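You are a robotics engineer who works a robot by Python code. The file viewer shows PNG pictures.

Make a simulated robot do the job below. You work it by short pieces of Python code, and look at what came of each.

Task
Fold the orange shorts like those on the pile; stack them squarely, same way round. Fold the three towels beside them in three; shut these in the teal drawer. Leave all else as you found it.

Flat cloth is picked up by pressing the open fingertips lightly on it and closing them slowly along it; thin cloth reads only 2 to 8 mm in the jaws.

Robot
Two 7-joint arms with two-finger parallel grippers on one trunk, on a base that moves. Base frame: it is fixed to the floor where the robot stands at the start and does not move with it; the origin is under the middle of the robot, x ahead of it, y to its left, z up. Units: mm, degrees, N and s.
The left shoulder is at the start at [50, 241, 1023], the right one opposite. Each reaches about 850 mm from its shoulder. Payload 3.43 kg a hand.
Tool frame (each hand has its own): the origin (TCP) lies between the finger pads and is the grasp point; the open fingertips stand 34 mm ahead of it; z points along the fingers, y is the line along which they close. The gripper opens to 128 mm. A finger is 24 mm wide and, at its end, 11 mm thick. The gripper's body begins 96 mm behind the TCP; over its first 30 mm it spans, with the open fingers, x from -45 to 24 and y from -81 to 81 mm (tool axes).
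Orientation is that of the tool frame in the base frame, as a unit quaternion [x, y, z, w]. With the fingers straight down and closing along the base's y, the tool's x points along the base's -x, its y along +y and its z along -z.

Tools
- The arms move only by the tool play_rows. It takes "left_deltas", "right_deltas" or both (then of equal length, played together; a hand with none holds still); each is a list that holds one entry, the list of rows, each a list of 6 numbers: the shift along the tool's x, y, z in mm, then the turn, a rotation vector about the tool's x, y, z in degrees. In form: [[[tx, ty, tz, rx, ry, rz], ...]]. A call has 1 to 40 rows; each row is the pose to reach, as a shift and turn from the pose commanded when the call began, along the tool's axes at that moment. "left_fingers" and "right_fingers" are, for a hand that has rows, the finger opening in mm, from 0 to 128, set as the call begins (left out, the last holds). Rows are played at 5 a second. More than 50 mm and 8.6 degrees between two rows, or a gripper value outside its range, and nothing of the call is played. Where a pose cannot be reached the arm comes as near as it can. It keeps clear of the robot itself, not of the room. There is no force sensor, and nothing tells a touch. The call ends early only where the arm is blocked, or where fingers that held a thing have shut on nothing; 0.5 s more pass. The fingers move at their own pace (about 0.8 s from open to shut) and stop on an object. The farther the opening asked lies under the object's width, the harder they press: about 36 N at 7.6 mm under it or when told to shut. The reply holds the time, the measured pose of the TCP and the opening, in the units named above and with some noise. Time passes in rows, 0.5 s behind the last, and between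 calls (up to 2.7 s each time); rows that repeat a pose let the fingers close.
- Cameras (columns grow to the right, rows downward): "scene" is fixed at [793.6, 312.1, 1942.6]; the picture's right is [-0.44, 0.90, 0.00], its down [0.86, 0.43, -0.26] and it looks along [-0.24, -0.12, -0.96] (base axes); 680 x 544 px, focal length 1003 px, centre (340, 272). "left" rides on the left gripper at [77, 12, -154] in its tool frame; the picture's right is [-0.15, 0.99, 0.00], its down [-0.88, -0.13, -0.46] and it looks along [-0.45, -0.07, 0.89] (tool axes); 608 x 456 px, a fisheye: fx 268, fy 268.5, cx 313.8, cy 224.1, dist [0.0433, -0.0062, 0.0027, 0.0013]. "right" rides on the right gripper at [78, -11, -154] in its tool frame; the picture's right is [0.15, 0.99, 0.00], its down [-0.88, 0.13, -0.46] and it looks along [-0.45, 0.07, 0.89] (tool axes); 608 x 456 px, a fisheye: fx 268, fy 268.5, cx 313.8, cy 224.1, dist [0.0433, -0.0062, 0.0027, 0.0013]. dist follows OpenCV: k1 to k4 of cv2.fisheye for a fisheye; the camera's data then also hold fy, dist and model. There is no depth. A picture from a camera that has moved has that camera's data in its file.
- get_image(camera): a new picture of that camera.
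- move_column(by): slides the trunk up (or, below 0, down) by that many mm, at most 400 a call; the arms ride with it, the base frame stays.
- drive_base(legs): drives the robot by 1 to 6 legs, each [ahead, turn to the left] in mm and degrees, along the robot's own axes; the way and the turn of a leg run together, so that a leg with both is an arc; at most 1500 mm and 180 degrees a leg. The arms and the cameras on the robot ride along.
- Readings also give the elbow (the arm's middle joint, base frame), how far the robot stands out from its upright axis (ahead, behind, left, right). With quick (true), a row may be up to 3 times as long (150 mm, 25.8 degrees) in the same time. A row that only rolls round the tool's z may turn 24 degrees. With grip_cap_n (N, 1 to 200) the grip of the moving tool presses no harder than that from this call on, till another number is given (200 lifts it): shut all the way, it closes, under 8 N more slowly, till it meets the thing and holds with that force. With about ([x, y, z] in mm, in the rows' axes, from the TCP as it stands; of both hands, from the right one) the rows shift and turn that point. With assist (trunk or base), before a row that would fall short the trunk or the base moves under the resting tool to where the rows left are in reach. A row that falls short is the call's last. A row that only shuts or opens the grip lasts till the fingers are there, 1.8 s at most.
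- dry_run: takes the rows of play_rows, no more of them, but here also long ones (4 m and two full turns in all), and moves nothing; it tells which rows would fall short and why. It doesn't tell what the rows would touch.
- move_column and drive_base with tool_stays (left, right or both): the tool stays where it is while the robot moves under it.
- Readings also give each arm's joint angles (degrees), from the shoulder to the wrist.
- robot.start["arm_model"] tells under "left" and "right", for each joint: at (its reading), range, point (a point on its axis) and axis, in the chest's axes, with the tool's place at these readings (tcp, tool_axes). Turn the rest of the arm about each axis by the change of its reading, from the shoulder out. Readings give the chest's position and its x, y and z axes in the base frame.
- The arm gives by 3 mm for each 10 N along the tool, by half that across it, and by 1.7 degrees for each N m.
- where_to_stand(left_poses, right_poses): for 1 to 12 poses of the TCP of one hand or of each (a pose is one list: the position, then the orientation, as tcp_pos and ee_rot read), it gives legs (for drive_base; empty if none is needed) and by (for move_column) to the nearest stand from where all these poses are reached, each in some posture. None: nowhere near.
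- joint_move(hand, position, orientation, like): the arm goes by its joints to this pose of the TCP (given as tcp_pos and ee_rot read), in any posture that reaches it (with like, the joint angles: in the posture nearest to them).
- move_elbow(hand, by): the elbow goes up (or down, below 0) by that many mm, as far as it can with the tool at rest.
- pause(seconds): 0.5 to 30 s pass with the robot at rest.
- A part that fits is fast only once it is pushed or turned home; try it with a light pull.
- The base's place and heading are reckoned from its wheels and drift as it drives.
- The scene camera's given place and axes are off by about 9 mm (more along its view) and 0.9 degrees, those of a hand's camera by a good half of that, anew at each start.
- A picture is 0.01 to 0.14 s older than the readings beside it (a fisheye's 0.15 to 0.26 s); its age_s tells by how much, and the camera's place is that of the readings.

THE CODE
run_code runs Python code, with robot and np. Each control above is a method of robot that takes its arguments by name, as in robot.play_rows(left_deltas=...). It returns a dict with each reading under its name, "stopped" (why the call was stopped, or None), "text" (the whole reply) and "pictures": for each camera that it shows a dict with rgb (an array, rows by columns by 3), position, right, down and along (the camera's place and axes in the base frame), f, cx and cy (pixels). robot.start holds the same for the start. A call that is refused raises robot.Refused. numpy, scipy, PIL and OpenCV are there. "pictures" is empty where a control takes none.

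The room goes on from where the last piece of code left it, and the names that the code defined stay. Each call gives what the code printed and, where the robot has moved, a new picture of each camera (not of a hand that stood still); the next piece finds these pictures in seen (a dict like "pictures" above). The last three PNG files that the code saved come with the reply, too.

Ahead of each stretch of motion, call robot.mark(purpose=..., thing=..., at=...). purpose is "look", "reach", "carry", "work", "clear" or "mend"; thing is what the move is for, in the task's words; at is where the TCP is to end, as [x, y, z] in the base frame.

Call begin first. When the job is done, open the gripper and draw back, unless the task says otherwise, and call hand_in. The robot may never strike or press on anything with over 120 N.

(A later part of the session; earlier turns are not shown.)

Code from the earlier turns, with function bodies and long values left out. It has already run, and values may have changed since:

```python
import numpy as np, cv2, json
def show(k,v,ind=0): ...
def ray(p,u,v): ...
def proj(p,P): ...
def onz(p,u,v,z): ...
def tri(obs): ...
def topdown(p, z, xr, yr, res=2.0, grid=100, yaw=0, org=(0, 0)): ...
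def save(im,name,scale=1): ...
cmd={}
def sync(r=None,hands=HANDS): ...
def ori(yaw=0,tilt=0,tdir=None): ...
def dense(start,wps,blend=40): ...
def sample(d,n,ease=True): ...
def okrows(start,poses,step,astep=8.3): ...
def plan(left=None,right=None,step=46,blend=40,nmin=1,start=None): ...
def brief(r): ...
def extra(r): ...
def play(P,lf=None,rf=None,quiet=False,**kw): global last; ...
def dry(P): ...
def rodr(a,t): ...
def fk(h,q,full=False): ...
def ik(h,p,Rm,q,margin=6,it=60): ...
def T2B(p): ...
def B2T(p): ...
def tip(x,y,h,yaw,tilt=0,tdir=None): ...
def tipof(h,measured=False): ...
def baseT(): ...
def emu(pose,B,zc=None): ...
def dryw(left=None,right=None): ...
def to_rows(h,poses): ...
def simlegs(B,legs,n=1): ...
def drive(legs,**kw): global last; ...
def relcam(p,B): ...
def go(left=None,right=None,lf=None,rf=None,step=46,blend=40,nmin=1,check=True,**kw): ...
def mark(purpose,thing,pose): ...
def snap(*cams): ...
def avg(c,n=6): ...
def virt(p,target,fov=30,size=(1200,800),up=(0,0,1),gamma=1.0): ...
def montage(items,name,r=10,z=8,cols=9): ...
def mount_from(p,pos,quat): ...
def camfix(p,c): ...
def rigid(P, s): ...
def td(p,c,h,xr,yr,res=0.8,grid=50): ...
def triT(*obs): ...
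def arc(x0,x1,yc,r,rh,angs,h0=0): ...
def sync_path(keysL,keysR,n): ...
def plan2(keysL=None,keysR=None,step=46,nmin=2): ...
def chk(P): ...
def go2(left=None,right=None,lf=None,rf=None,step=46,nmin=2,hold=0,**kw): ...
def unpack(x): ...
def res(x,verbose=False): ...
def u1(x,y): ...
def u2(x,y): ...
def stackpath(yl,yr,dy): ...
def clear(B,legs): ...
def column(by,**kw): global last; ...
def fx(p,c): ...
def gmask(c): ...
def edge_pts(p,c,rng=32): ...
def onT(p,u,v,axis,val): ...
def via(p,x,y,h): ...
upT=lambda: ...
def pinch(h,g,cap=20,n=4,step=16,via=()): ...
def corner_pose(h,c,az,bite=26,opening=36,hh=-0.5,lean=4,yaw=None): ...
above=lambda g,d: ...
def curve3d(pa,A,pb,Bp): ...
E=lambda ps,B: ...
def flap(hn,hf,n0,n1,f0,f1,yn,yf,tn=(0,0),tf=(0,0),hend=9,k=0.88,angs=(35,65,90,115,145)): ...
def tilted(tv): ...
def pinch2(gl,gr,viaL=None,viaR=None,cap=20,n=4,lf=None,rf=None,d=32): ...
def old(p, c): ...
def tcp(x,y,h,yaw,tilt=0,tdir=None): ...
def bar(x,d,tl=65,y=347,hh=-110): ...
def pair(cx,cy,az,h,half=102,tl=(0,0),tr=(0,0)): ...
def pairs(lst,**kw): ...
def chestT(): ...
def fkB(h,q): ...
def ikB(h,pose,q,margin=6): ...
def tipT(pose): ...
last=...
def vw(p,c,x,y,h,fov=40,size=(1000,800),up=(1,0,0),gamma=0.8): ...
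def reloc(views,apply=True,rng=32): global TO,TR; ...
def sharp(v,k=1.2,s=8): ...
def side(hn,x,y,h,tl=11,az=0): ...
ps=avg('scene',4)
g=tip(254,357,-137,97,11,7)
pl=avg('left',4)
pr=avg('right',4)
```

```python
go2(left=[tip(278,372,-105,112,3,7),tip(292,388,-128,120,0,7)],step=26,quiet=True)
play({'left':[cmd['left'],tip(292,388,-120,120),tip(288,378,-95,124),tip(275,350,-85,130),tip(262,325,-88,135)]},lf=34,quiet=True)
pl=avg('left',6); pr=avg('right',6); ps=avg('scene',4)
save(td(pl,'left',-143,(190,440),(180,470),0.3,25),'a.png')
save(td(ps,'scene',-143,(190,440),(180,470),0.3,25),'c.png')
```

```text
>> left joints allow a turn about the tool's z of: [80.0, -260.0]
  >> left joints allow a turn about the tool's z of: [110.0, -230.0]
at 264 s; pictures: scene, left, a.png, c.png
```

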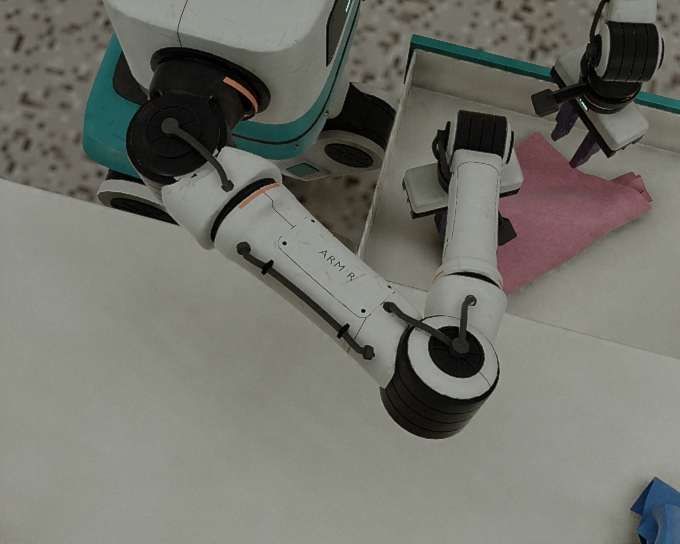

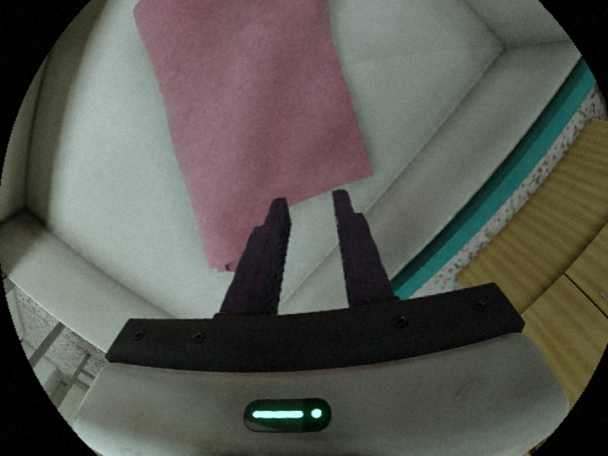

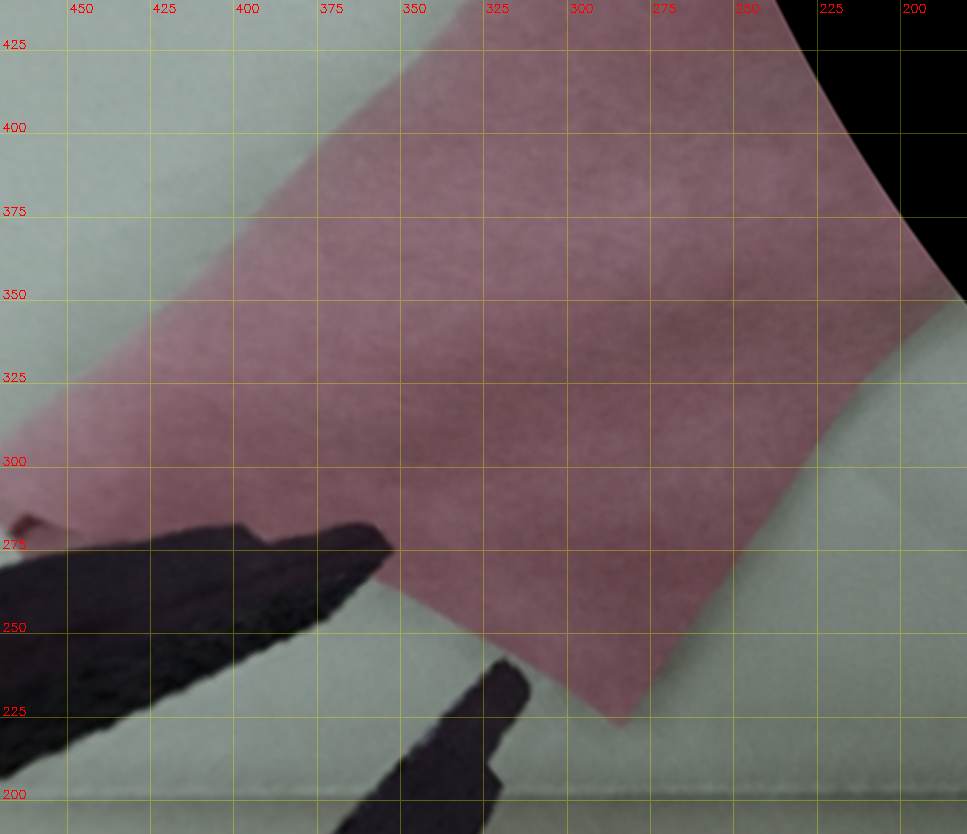

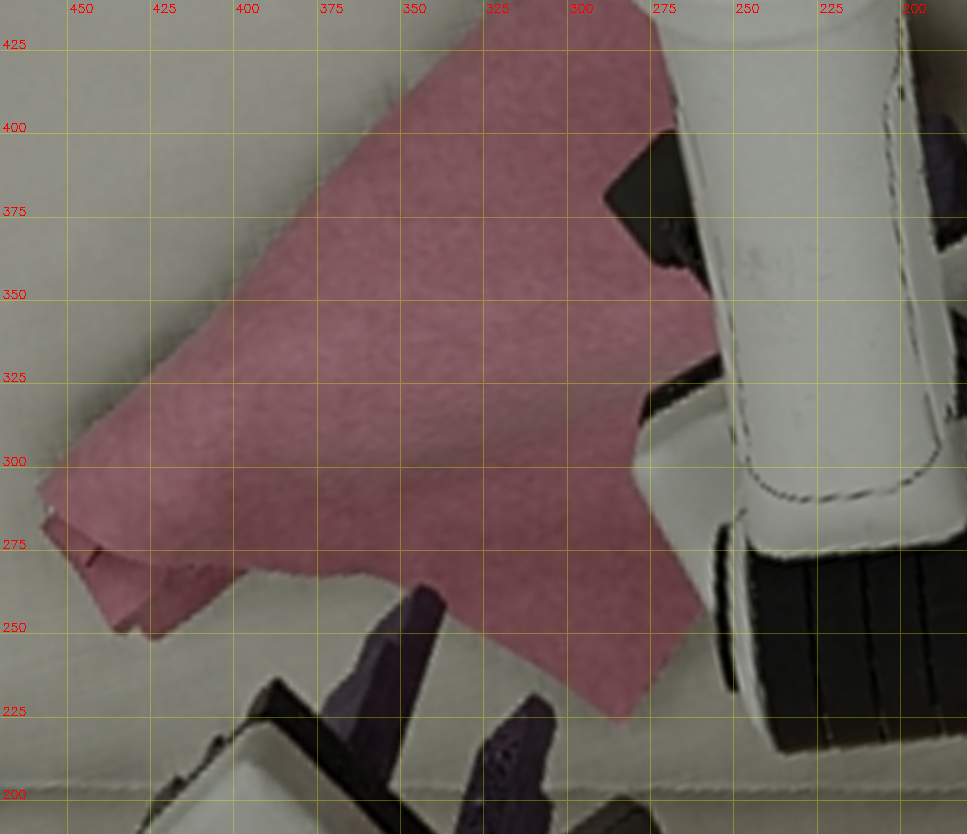

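```python
go2(left=[tip(264,296,-92,143)],right=[tip(470,190,-90,-153)],step=30,quiet=True)
pl=avg('left',6); ps=avg('scene',4)
save(td(pl,'left',-143,(190,440),(180,470),0.3,25),'a.png')
save(td(ps,'scene',-143,(190,440),(180,470),0.3,25),'c.png')
```

```text
>> left joints allow a turn about the tool's z of: [120.0, -210.0]
  >> right joints allow a turn about the tool's z of: [20.0, -330.0]
at 265 s; pictures: scene, right, left, a.png, c.png
```

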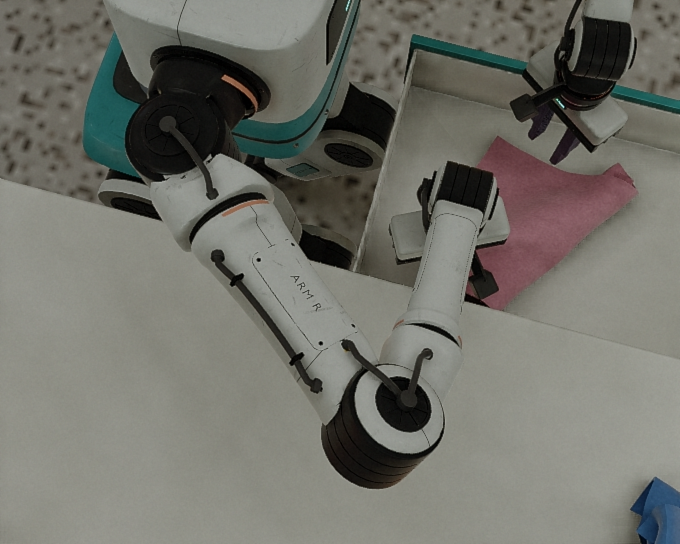

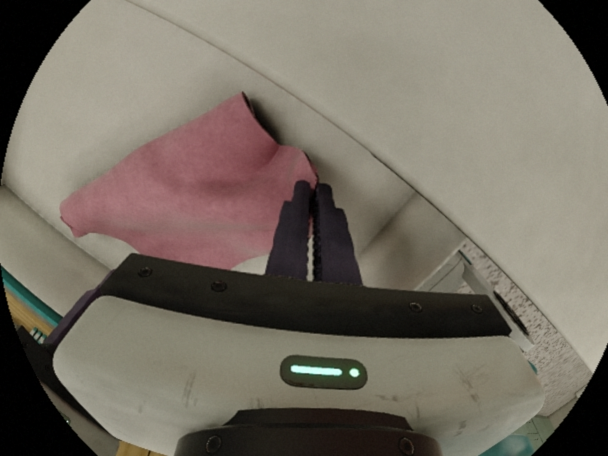

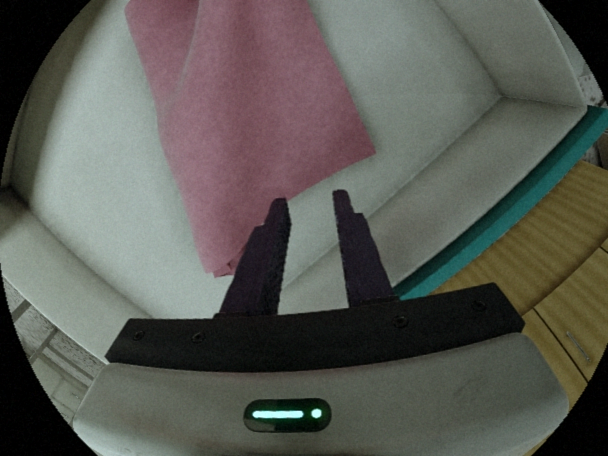

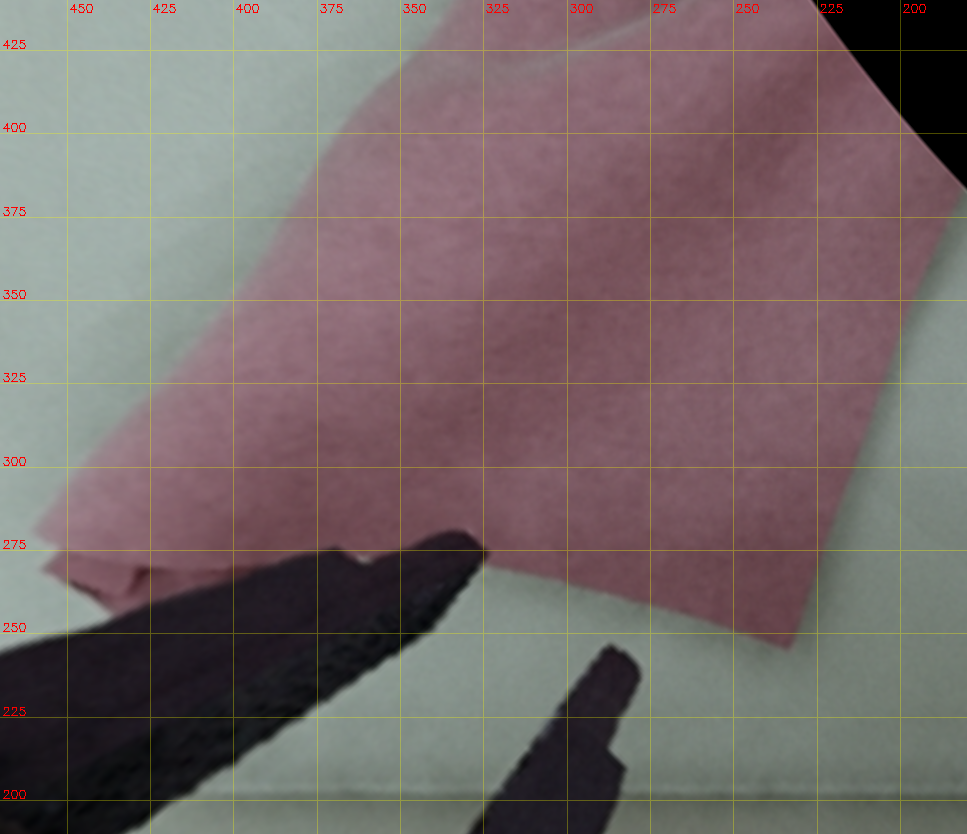

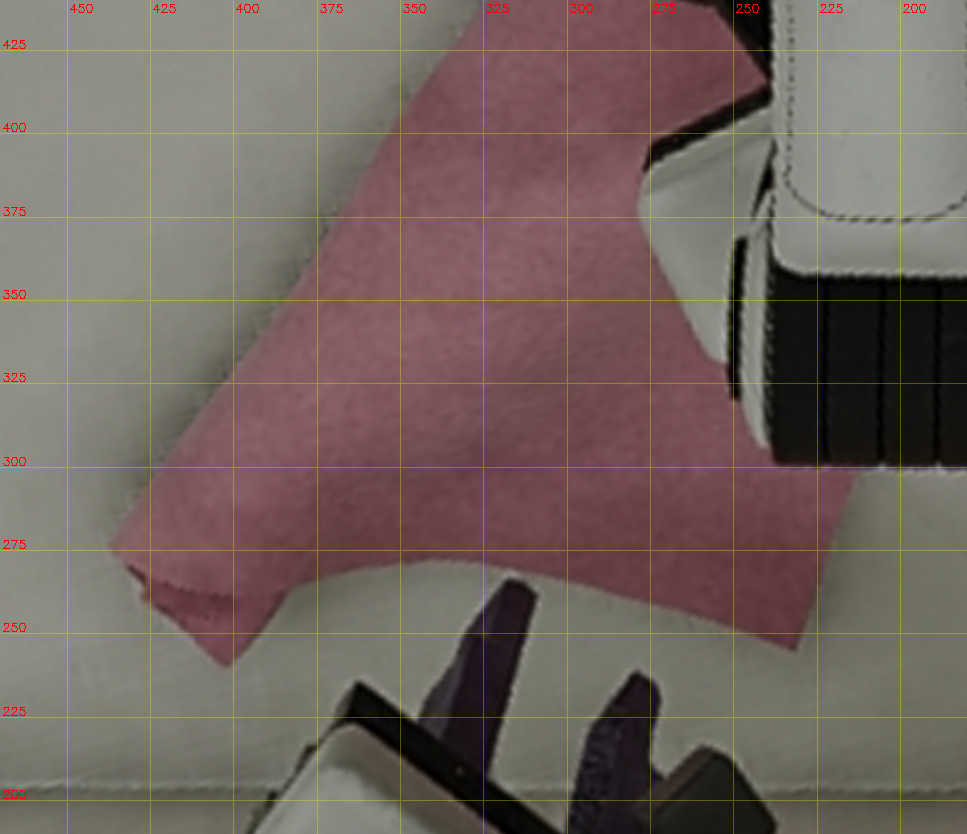

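```python
g=tip(268,233.5,-145.5,162,4,72)
go2(left=[tip(267,255,-100,155,2,72),above(g,22)],lf=34,step=36,quiet=True)
go2(left=[g],step=14,quiet=True)
e=np.array(last['left_tcp_pos'])-cmd['left'][0]; print('press err',e)
if e[2]<1.5:
    g=above(g,-3); play({'left':[g]},quiet=True); e=np.array(last['left_tcp_pos'])-cmd['left'][0]; print('press err',e)
print(tipof('left',True))
play({'left':[g]*4},lf=0,grip_cap_n=20)
pl=avg('left',4)
save(vw(pl,'left',270,235,-140,40,(900,700),up=(1,0,0),gamma=0.6)['rgb'],'a.png')
```

```text
>> left joints allow a turn about the tool's z of: [170.0, -210.0]
  >> left joints allow a turn about the tool's z of: [170.0, -220.0]
press err [0.2 0.7 3.8]
[ 268.4  234.3 -141.7]
  >> left joints allow a turn about the tool's z of: [170.0, -220.0]
t=269.0 stopped=None base=[294.8, -60.6, 102.0] chest=[290.6, -63.9, 1092.5]
  left: [184.2, 269.1, 693.9] err=[1.3 0.4 5.5] ang=0.4 open=9.4 q=[88.9, 14.7, -120.8, 110.2, -107.6, 60.6, -5.4] elb=[-79.0, 220.0, 1076.0]
  right: [389.0, 274.0, 743.9] err=[-0.7 -0.5 -0.1] ang=0.2 open=4.4 q=[97.4, 41.7, -123.8, 130.2, -105.2, 64.7, 152.1] elb=[655.0, 313.0, 1113.0]
at 269 s; pictures: scene, left, a.png
```

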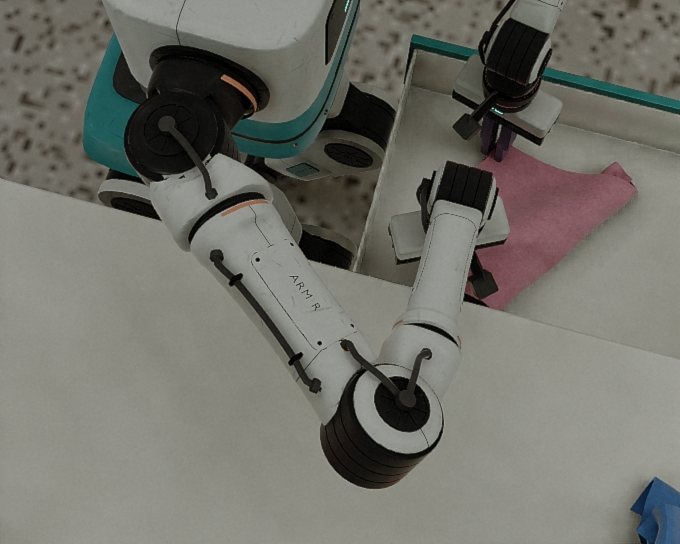

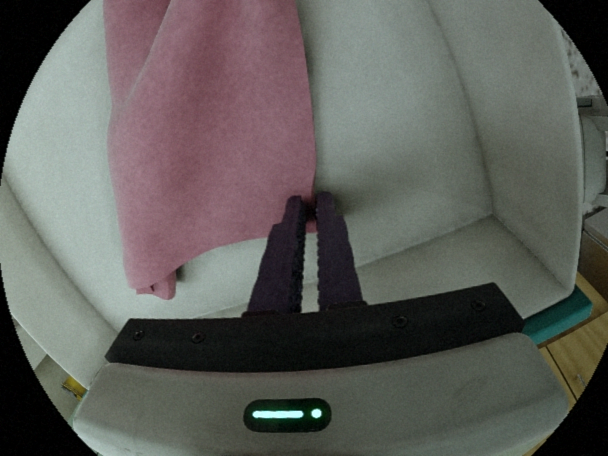

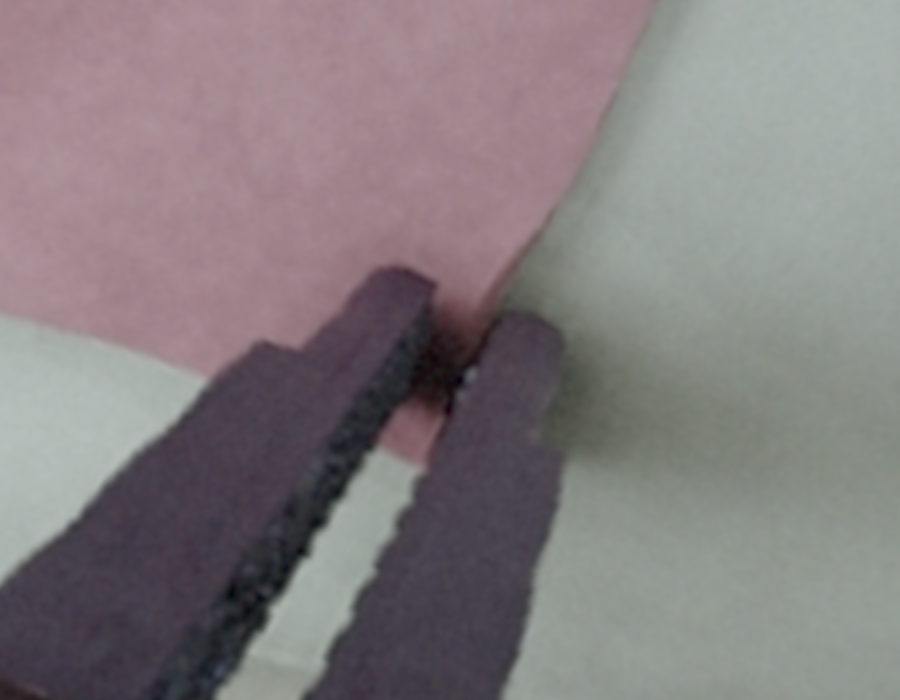

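```python
g=tip(268,233.5,-142.5,162,4,72)
play({'left':[g]*3},lf=0,grip_cap_n=40)
pl=avg('left',4)
save(vw(pl,'left',270,235,-140,40,(900,700),up=(1,0,0),gamma=0.6)['rgb'],'a.png')
```

```text
>> left joints allow a turn about the tool's z of: [170.0, -220.0]
t=269.7 stopped=None base=[294.8, -60.6, 102.0] chest=[290.6, -63.8, 1092.5]
  left: [185.2, 269.9, 696.9] err=[2.3 1.2 5.5] ang=0.5 open=5.5 q=[89.2, 14.6, -120.5, 110.4, -107.4, 60.8, -5.4] elb=[-79.0, 221.0, 1078.0]
  right: [389.0, 274.1, 743.9] err=[-0.7 -0.4 -0.1] ang=0.2 open=4.4 q=[97.4, 41.6, -123.8, 130.2, -105.2, 64.7, 152.1] elb=[655.0, 313.0, 1113.0]
at 270 s; pictures: scene, left, a.png
```

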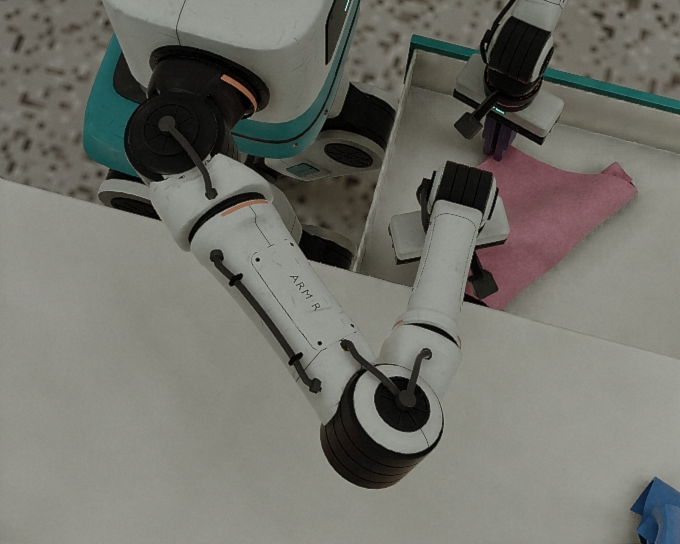

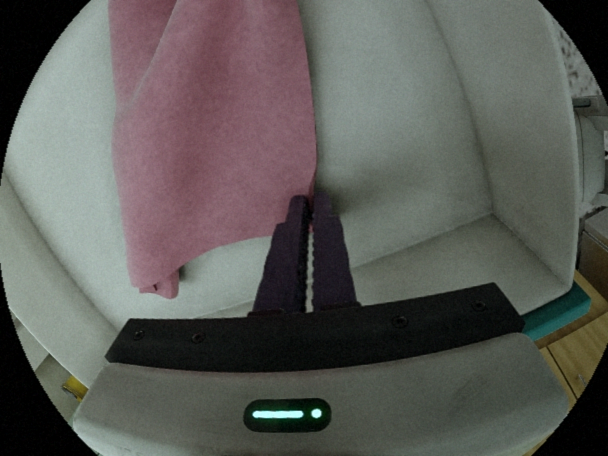

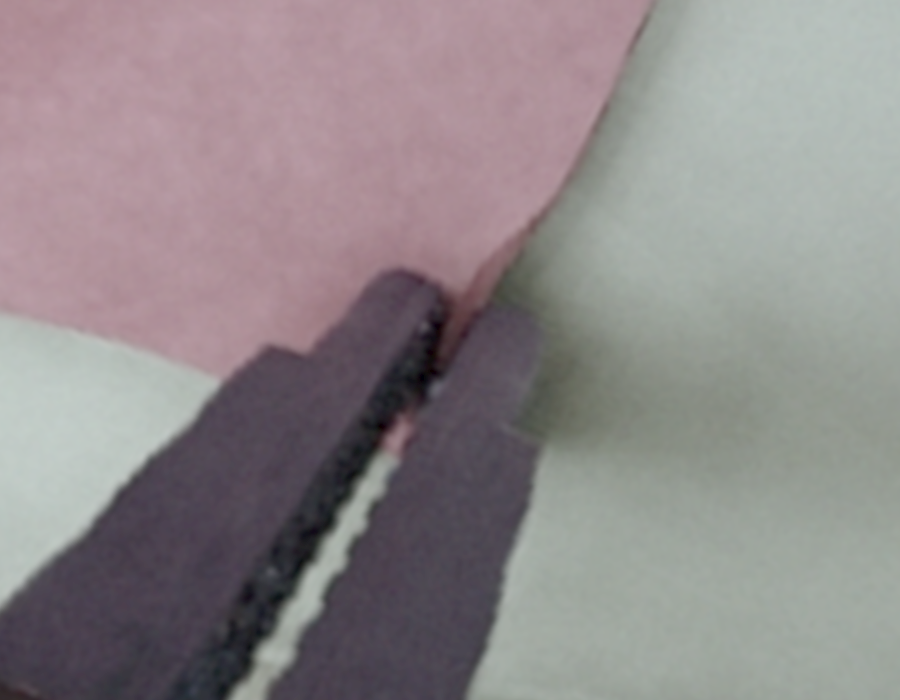

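```python
def two(y,h,tl=0,x0=250,x1=467,yr=-180,yl=180):
    return tip(x0,y,h,yl,abs(tl),90 if tl>=0 else 270),tip(x1,y,h,yr,abs(tl),90 if tl>=0 else 270)
def twos(lst):
    z=[two(*p) if not isinstance(p[-1],dict) else two(*p[:-1],**p[-1]) for p in lst]; return [a for a,b in z],[b for a,b in z]
KL=[tip(266,236,-125,163,3,72),tip(260,245,-60,170)]; KR=[tip(470,195,-85,-153),tip(470,215,-50,-158)]
a,b=twos([(250,80,0,dict(yr=-166,x0=254,x1=468)),(235,220,0,dict(yr=-170)),(215,330,0,dict(yr=-170))])
c,d=twos([(300,255,0,dict(yr=-175)),(450,120,8),(565,-5,16),(500,-40,8),(430,-110,0),(415,-132,-10)])
dryw(KL+a+c,KR+b+d)
go2(KL,KR,lf=0,rf=0,step=26,grip_cap_n=60)
```

```text
every row is in reach
  >> left joints allow a turn about the tool's z of: [160.0, -180.0]
  >> right joints allow a turn about the tool's z of: [20.0, -320.0]
t=271.2 stopped=None base=[294.8, -60.6, 102.0] chest=[290.5, -63.2, 1092.4]
  left: [172.6, 280.4, 774.4] err=[-0.1 -0.   0.4] ang=0.3 open=2.9 q=[97.8, 18.6, -113.7, 111.4, -90.6, 67.5, -7.3] elb=[-97.0, 211.0, 1125.0]
  right: [383.7, 299.3, 784.0] err=[-0.3  0.4  0. ] ang=0.3 open=4.4 q=[102.7, 43.0, -119.8, 128.1, -95.8, 67.7, 150.6] elb=[662.0, 307.0, 1135.0]
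at 271 s; pictures: scene, right, left
```

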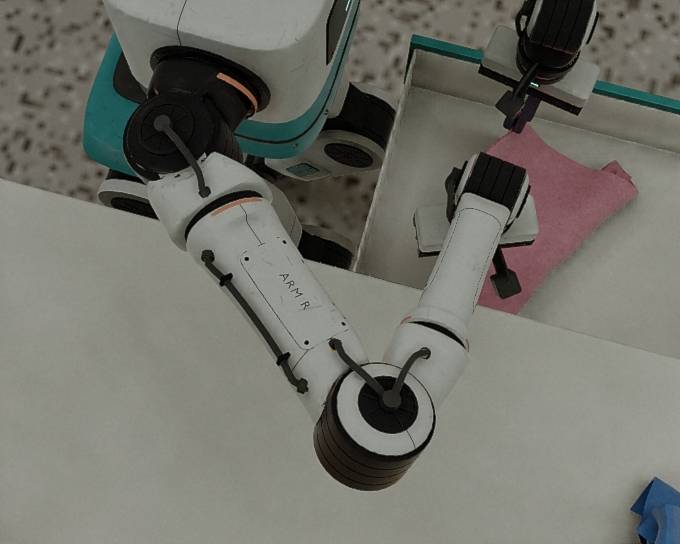

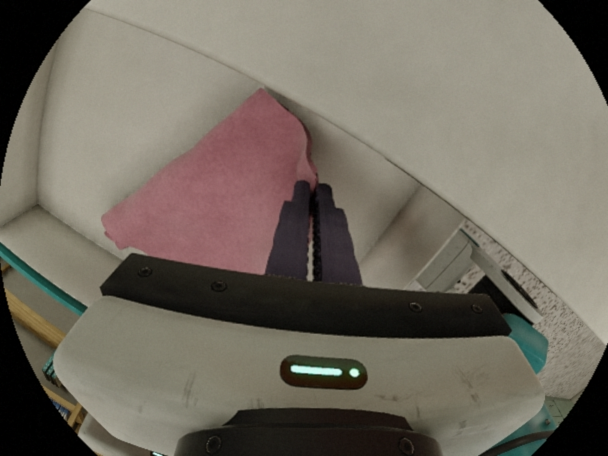

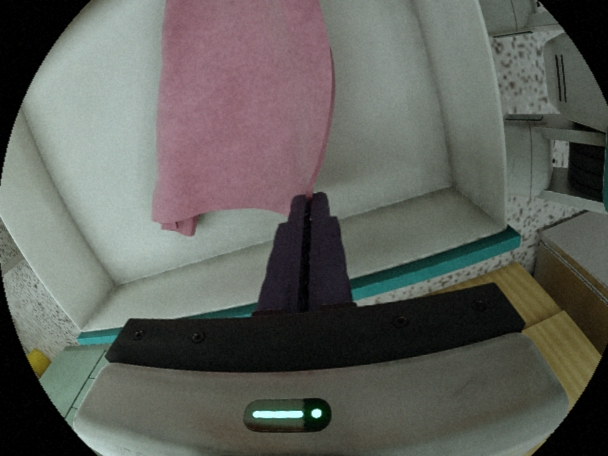

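```python
a,b=twos([(255,80,0,dict(yr=-166,x0=252,x1=468)),(245,220,0,dict(yr=-170,x0=247,x1=467)),(225,335,0,dict(yr=-172,x0=246,x1=468))])
go2(a,b,step=42,hold=2)
pl=avg('left',4); pr=avg('right',4); ps=avg('scene',4)
save(vw(pl,'left',330,225,100,80,(900,900),gamma=0.7)['rgb'],'a.png'); save(vw(pr,'right',450,225,100,70,(900,900),gamma=0.7)['rgb'],'b.png')
```

```text
>> left joints allow a turn about the tool's z of: [160.0, -210.0]
  >> right joints allow a turn about the tool's z of: [50.0, -320.0]
t=274.3 stopped=None base=[294.8, -60.6, 102.0] chest=[290.4, -63.2, 1092.0]
  left: [163.8, 257.7, 1169.1] err=[ 0.2 -0.1  0.1] ang=0.3 open=2.9 q=[136.6, 20.2, -89.0, 88.7, -45.5, 106.0, -13.4] elb=[-85.0, 118.0, 1308.0]
  right: [379.3, 307.7, 1169.5] err=[-0.5 -0.5  0.5] ang=0.3 open=4.3 q=[145.7, 36.2, -102.0, 96.3, -43.0, 106.6, 143.0] elb=[649.0, 218.0, 1306.0]
at 275 s; pictures: scene, right, left, a.png, b.png
```

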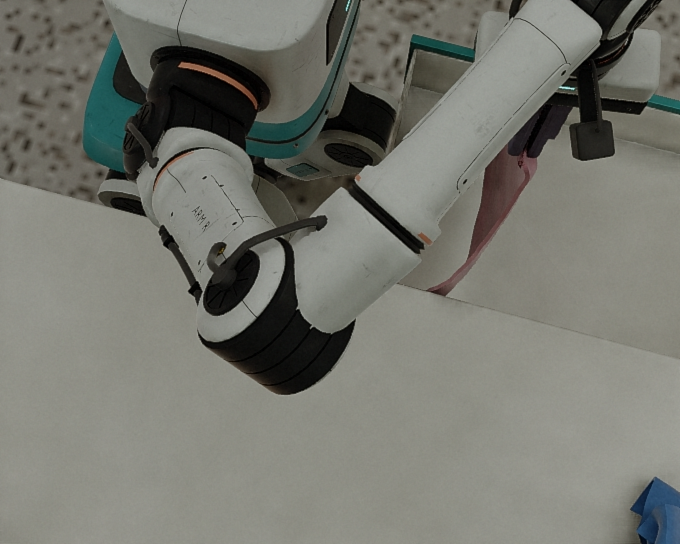

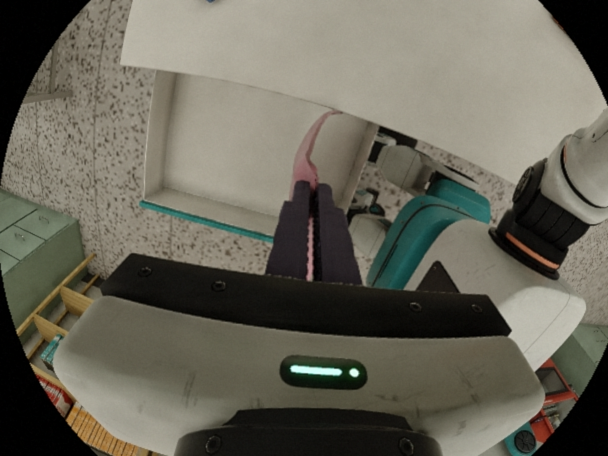

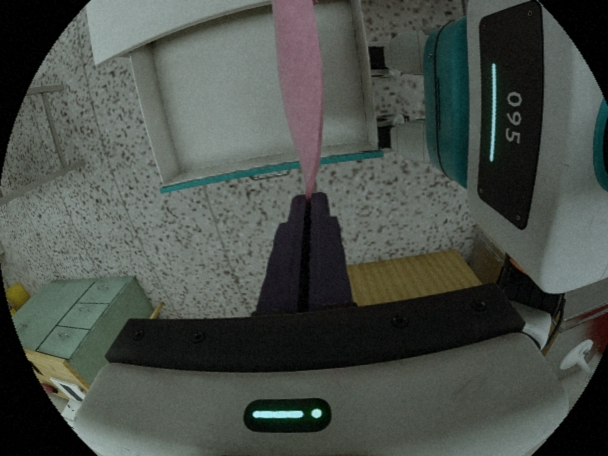

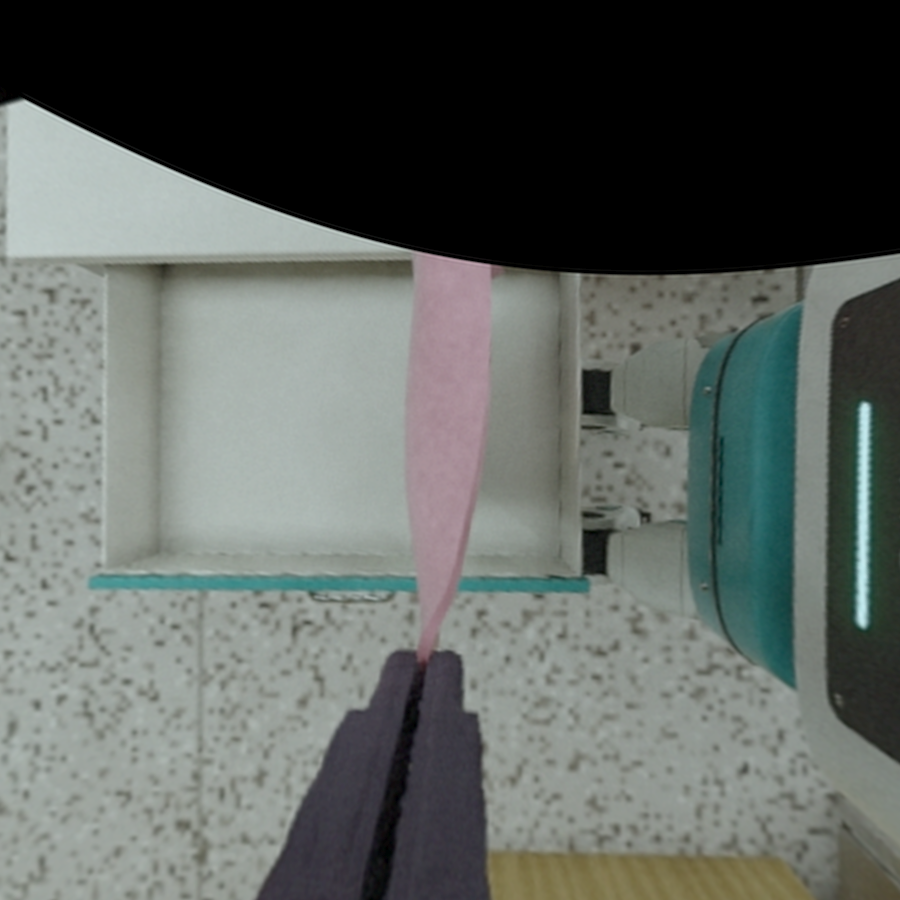

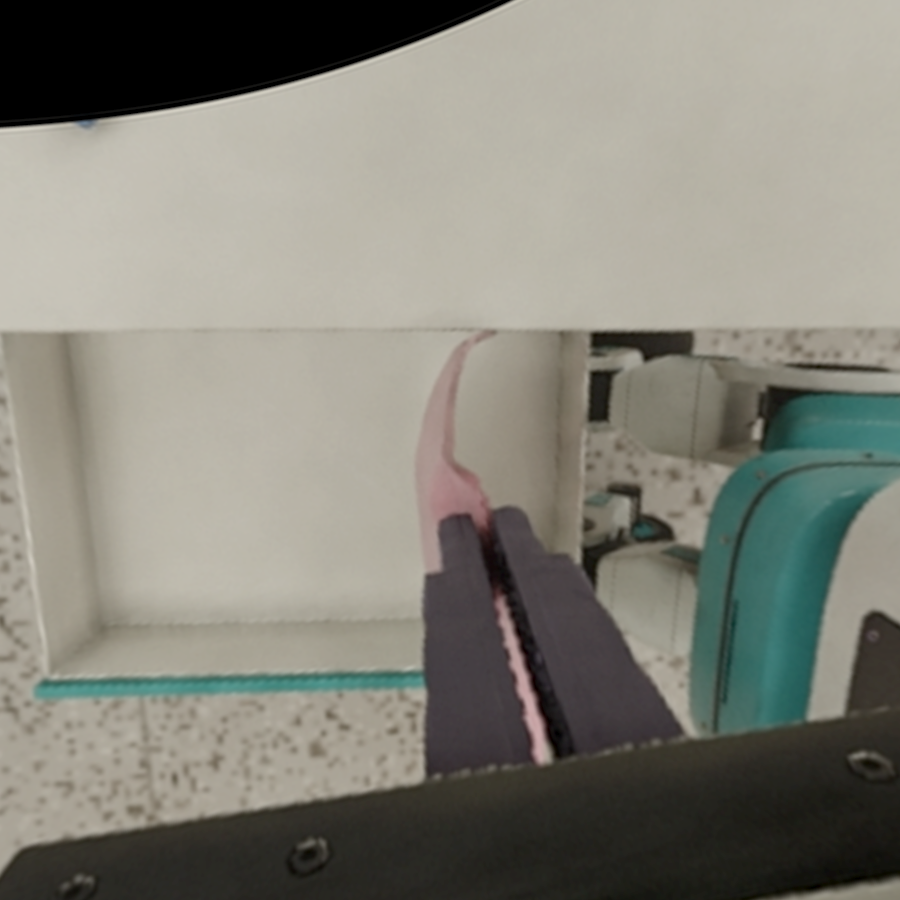

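```python
def two(y,h,tl=0,x0=246,x1=468,yr=-180,yl=180,dh=0,dy=0):
    return tip(x0,y,h,yl,abs(tl),90 if tl>=0 else 270),tip(x1,y+dy,h+dh,yr,abs(tl),90 if tl>=0 else 270)
a,b=twos([(236,300,0,dict(yr=-173,dh=-10)),(282,270,0,dict(yr=-175,dh=-10)),(356,207,3,dict(yr=-178,dh=-10)),(445,122,8,dict(dh=-10))])
mark('work','pink towel',two(415,-132)[0])
go2(a,b,step=30)
pl=avg('left',4); pr=avg('right',4); ps=avg('scene',4)
save(td(pl,'left',-142,(180,560),(130,620),0.5,50),'a.png'); save(td(pr,'right',-142,(180,560),(130,620),0.5,50),'b.png'); save(td(ps,'scene',-142,(180,560),(130,620),0.5,50),'c.png')
```

```text
>> left joints allow a turn about the tool's z of: [140.0, -220.0]
  >> right joints allow a turn about the tool's z of: [40.0, -310.0]
t=278.1 stopped=None base=[294.8, -60.6, 102.0] chest=[290.4, -63.2, 1092.7]
  left: [114.8, 467.5, 955.3] err=[ 0.1  0.1 -0.4] ang=0.2 open=2.9 q=[110.3, 14.3, -104.3, 72.8, -75.1, 83.1, -32.8] elb=[-72.0, 205.0, 1194.0]
  right: [330.6, 517.4, 945.6] err=[-0.3 -0.4 -0.1] ang=0.4 open=4.3 q=[116.9, 26.4, -116.4, 80.5, -69.9, 76.2, 136.3] elb=[582.0, 314.0, 1214.0]
at 278 s; pictures: scene, right, left, a.png, b.png, c.png
```

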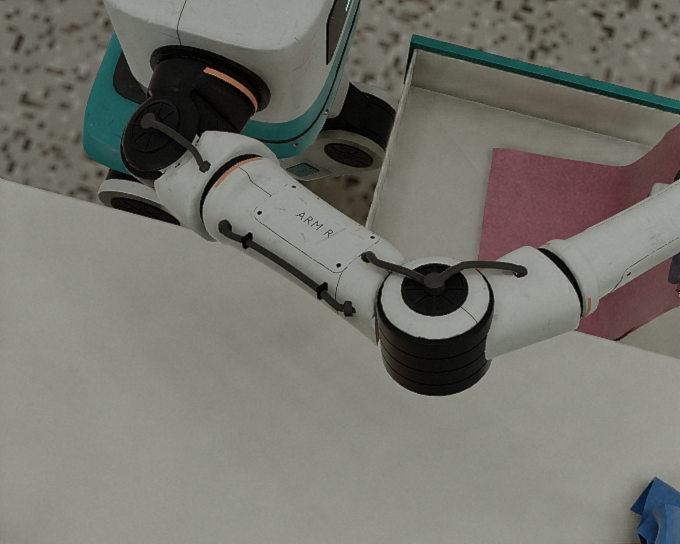

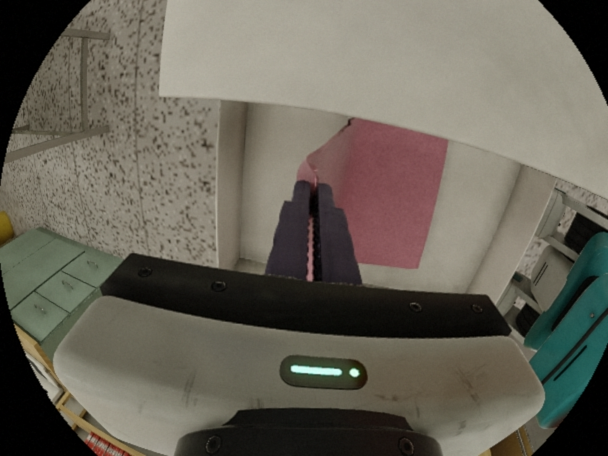

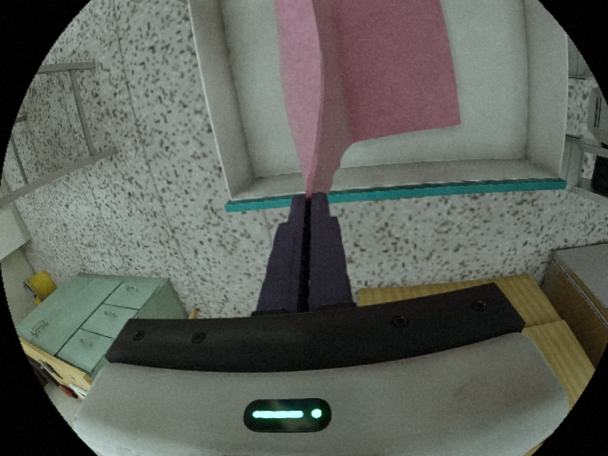

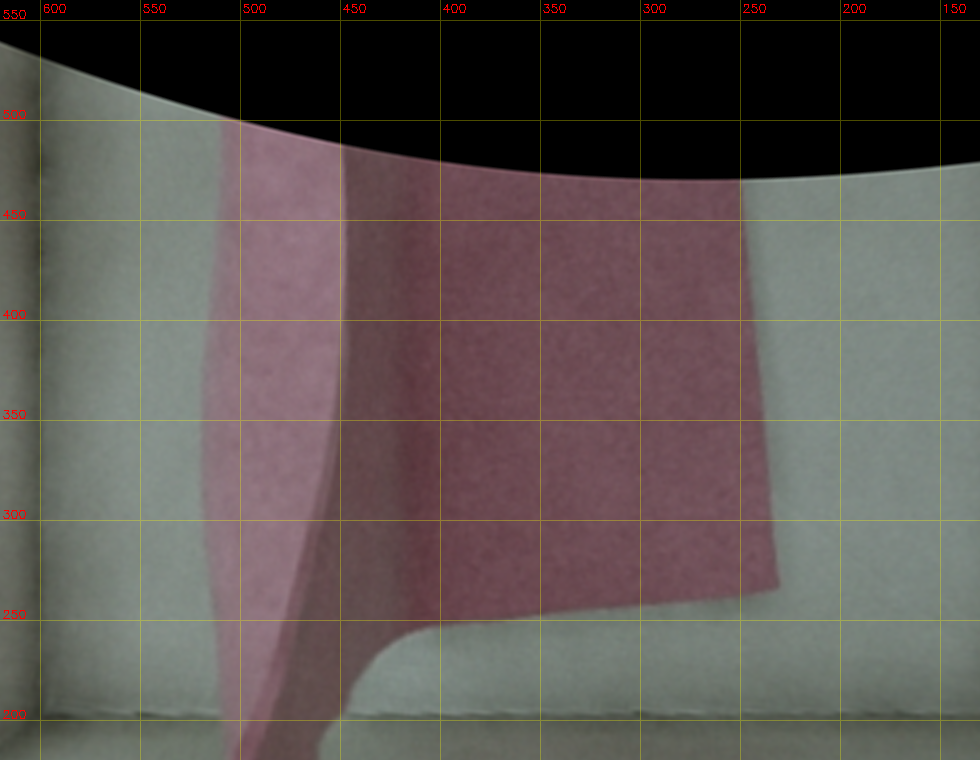

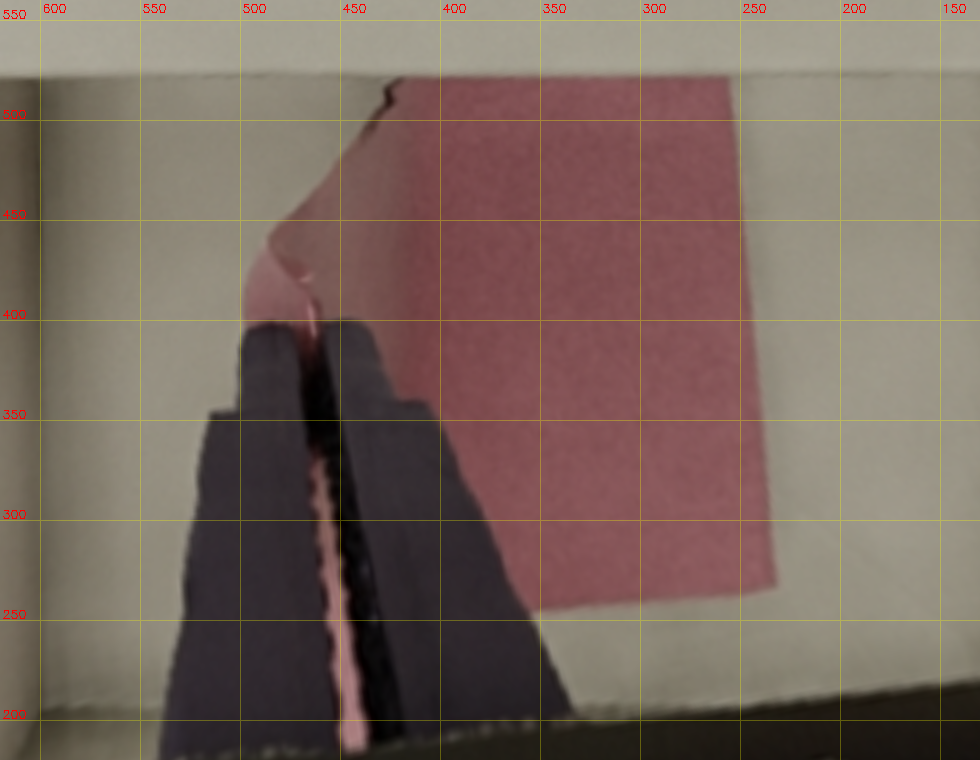

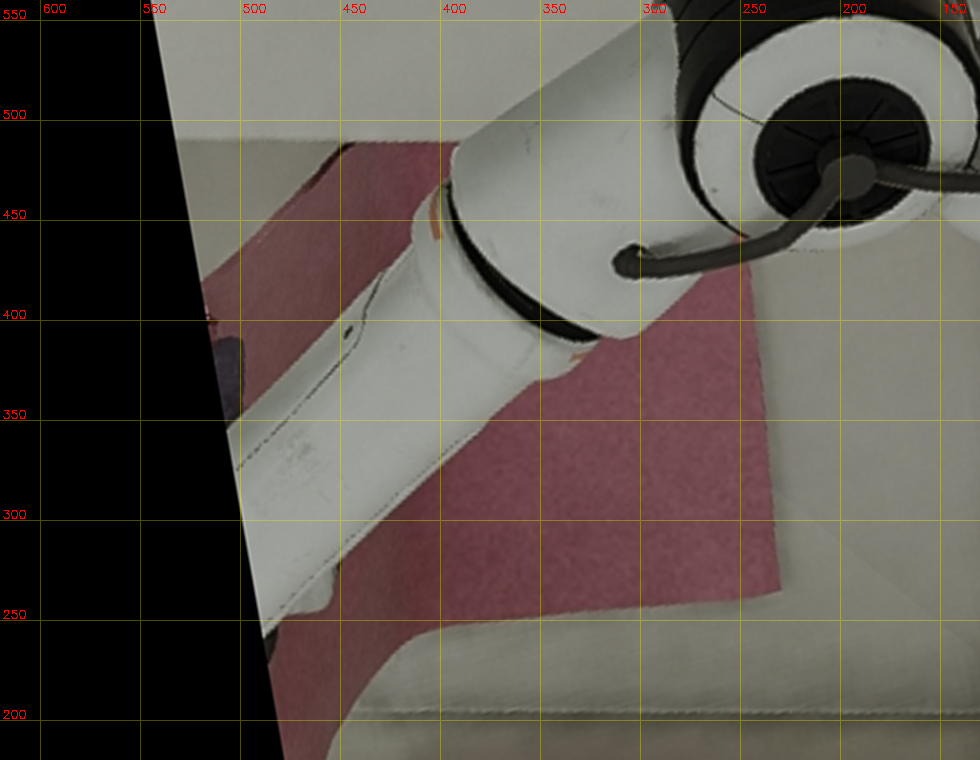

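```python
k=dict(x0=244,x1=464,dh=-30)
a,b=twos([(400,215,5,dict(x0=245,x1=466,dh=-22)),(325,300,0,dict(yr=-177,**k)),(345,272,2,k),(405,212,5,k),(490,128,11,k)])
go2(a,b,step=32)
pl=avg('left',3); pr=avg('right',3); ps=avg('scene',3)
save(td(pl,'left',-142,(180,560),(130,620),0.5,50),'a.png'); save(td(pr,'right',-142,(180,560),(130,620),0.5,50),'b.png')
```

```text
>> left joints allow a turn about the tool's z of: [130.0, -220.0]
  >> right joints allow a turn about the tool's z of: [40.0, -300.0]
t=283.1 stopped=None base=[294.8, -60.6, 102.0] chest=[290.5, -63.1, 1091.8]
  left: [102.9, 509.0, 960.9] err=[-0.1 -0.1 -0.5] ang=0.1 open=2.9 q=[109.1, 10.6, -104.5, 62.3, -77.0, 82.4, -39.2] elb=[-54.0, 215.0, 1188.0]
  right: [317.1, 558.8, 931.6] err=[-0.1 -0.2  0.2] ang=0.4 open=4.3 q=[112.5, 22.3, -115.7, 70.7, -71.8, 73.8, 132.0] elb=[558.0, 325.0, 1196.0]
at 283 s; pictures: scene, right, left, a.png, b.png
```

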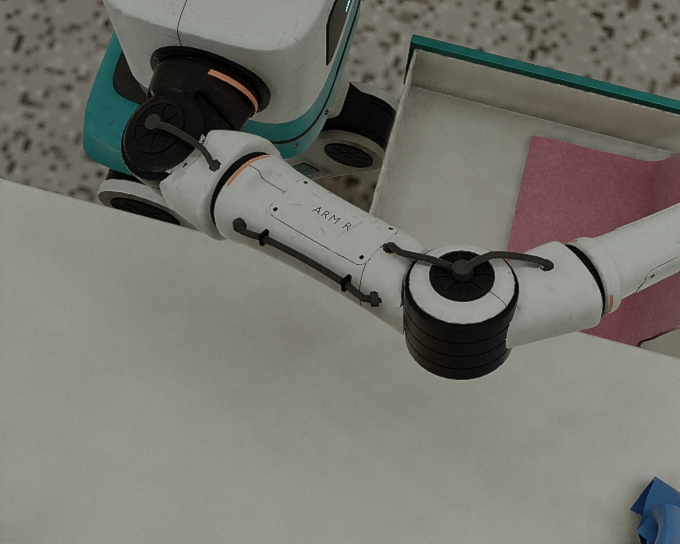

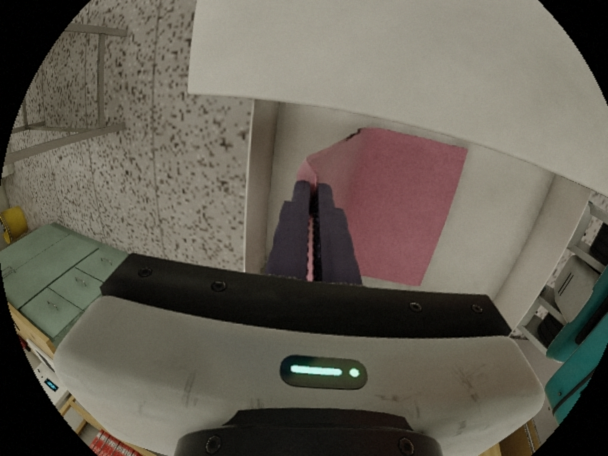

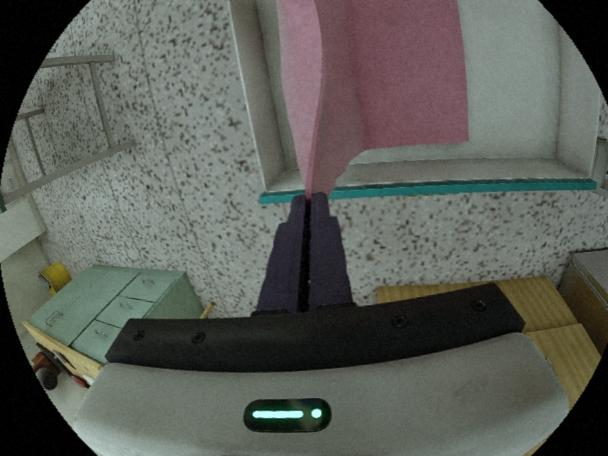

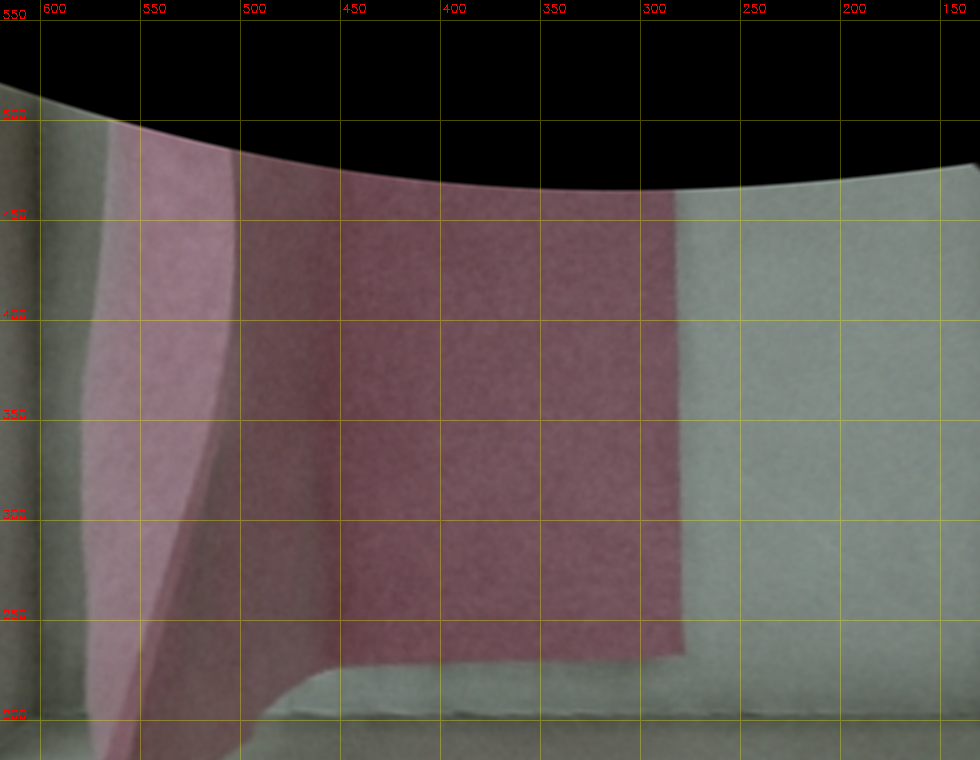

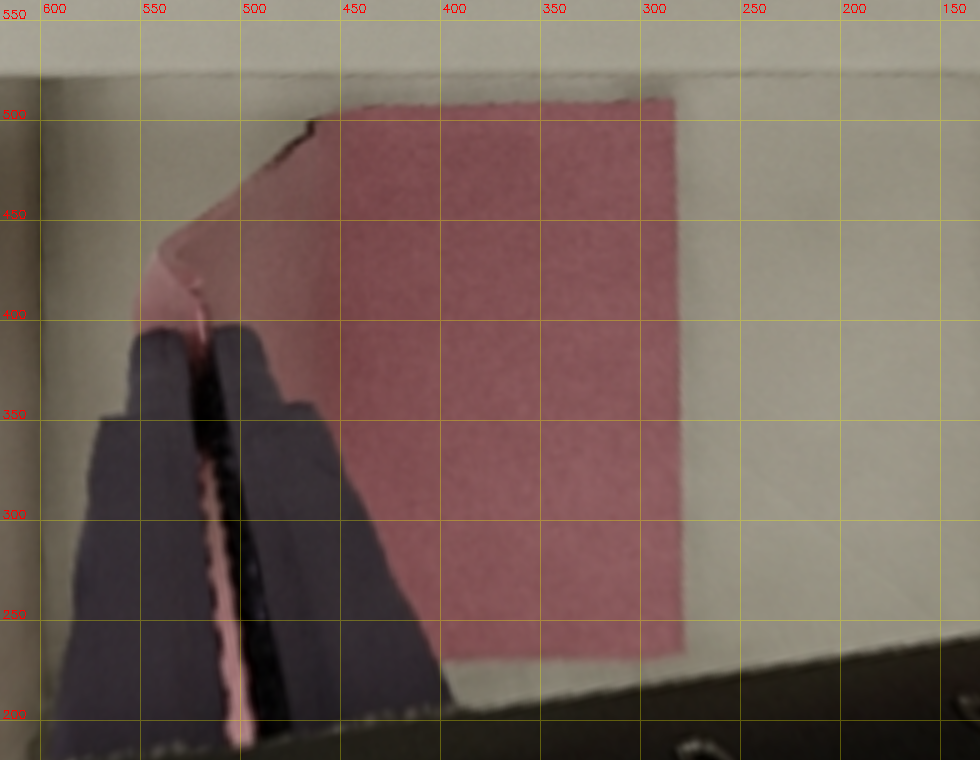

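```python
FL=-144
def tw(yl_,Hl,yr_,Hr,tl,x0=245,x1=465):
    return tip(x0,yl_,FL+Hl,180,abs(tl),90 if tl>=0 else 270),tip(x1,yr_,FL+Hr,-180,abs(tl),90 if tl>=0 else 270)
S=[tw(548,205,548,175,17),tw(586,150,586,120,23),tw(560,124,566,97,20),tw(512,100,528,76,18),tw(474,56,497,42,17,246,468),tw(458,13,485,14,17,247,470)]
a,b=[s[0] for s in S],[s[1] for s in S]
go2(a,b,step=26)
pl=avg('left',4); pr=avg('right',4); ps=avg('scene',3)
save(td(pl,'left',-138,(180,560),(250,620),0.45,50),'a.png'); save(td(pr,'right',-138,(180,560),(250,620),0.45,50),'b.png')
```

```text
>> left joints allow a turn about the tool's z of: [150.0, -190.0]
  >> right joints allow a turn about the tool's z of: [20.0, -320.0]
t=287.2 stopped=None base=[294.8, -60.6, 102.0] chest=[290.5, -63.6, 1092.5]
  left: [114.2, 475.7, 703.5] err=[0.3 0.4 2. ] ang=0.4 open=2.9 q=[89.4, 10.6, -121.4, 75.6, -101.5, 53.3, -15.1] elb=[-59.0, 228.0, 1079.0]
  right: [324.2, 552.2, 703.3] err=[-0.8  0.   0.8] ang=0.2 open=4.3 q=[91.4, 21.7, -125.3, 74.5, -95.4, 46.8, 148.4] elb=[552.0, 344.0, 1088.0]
at 287 s; pictures: scene, right, left, a.png, b.png
```

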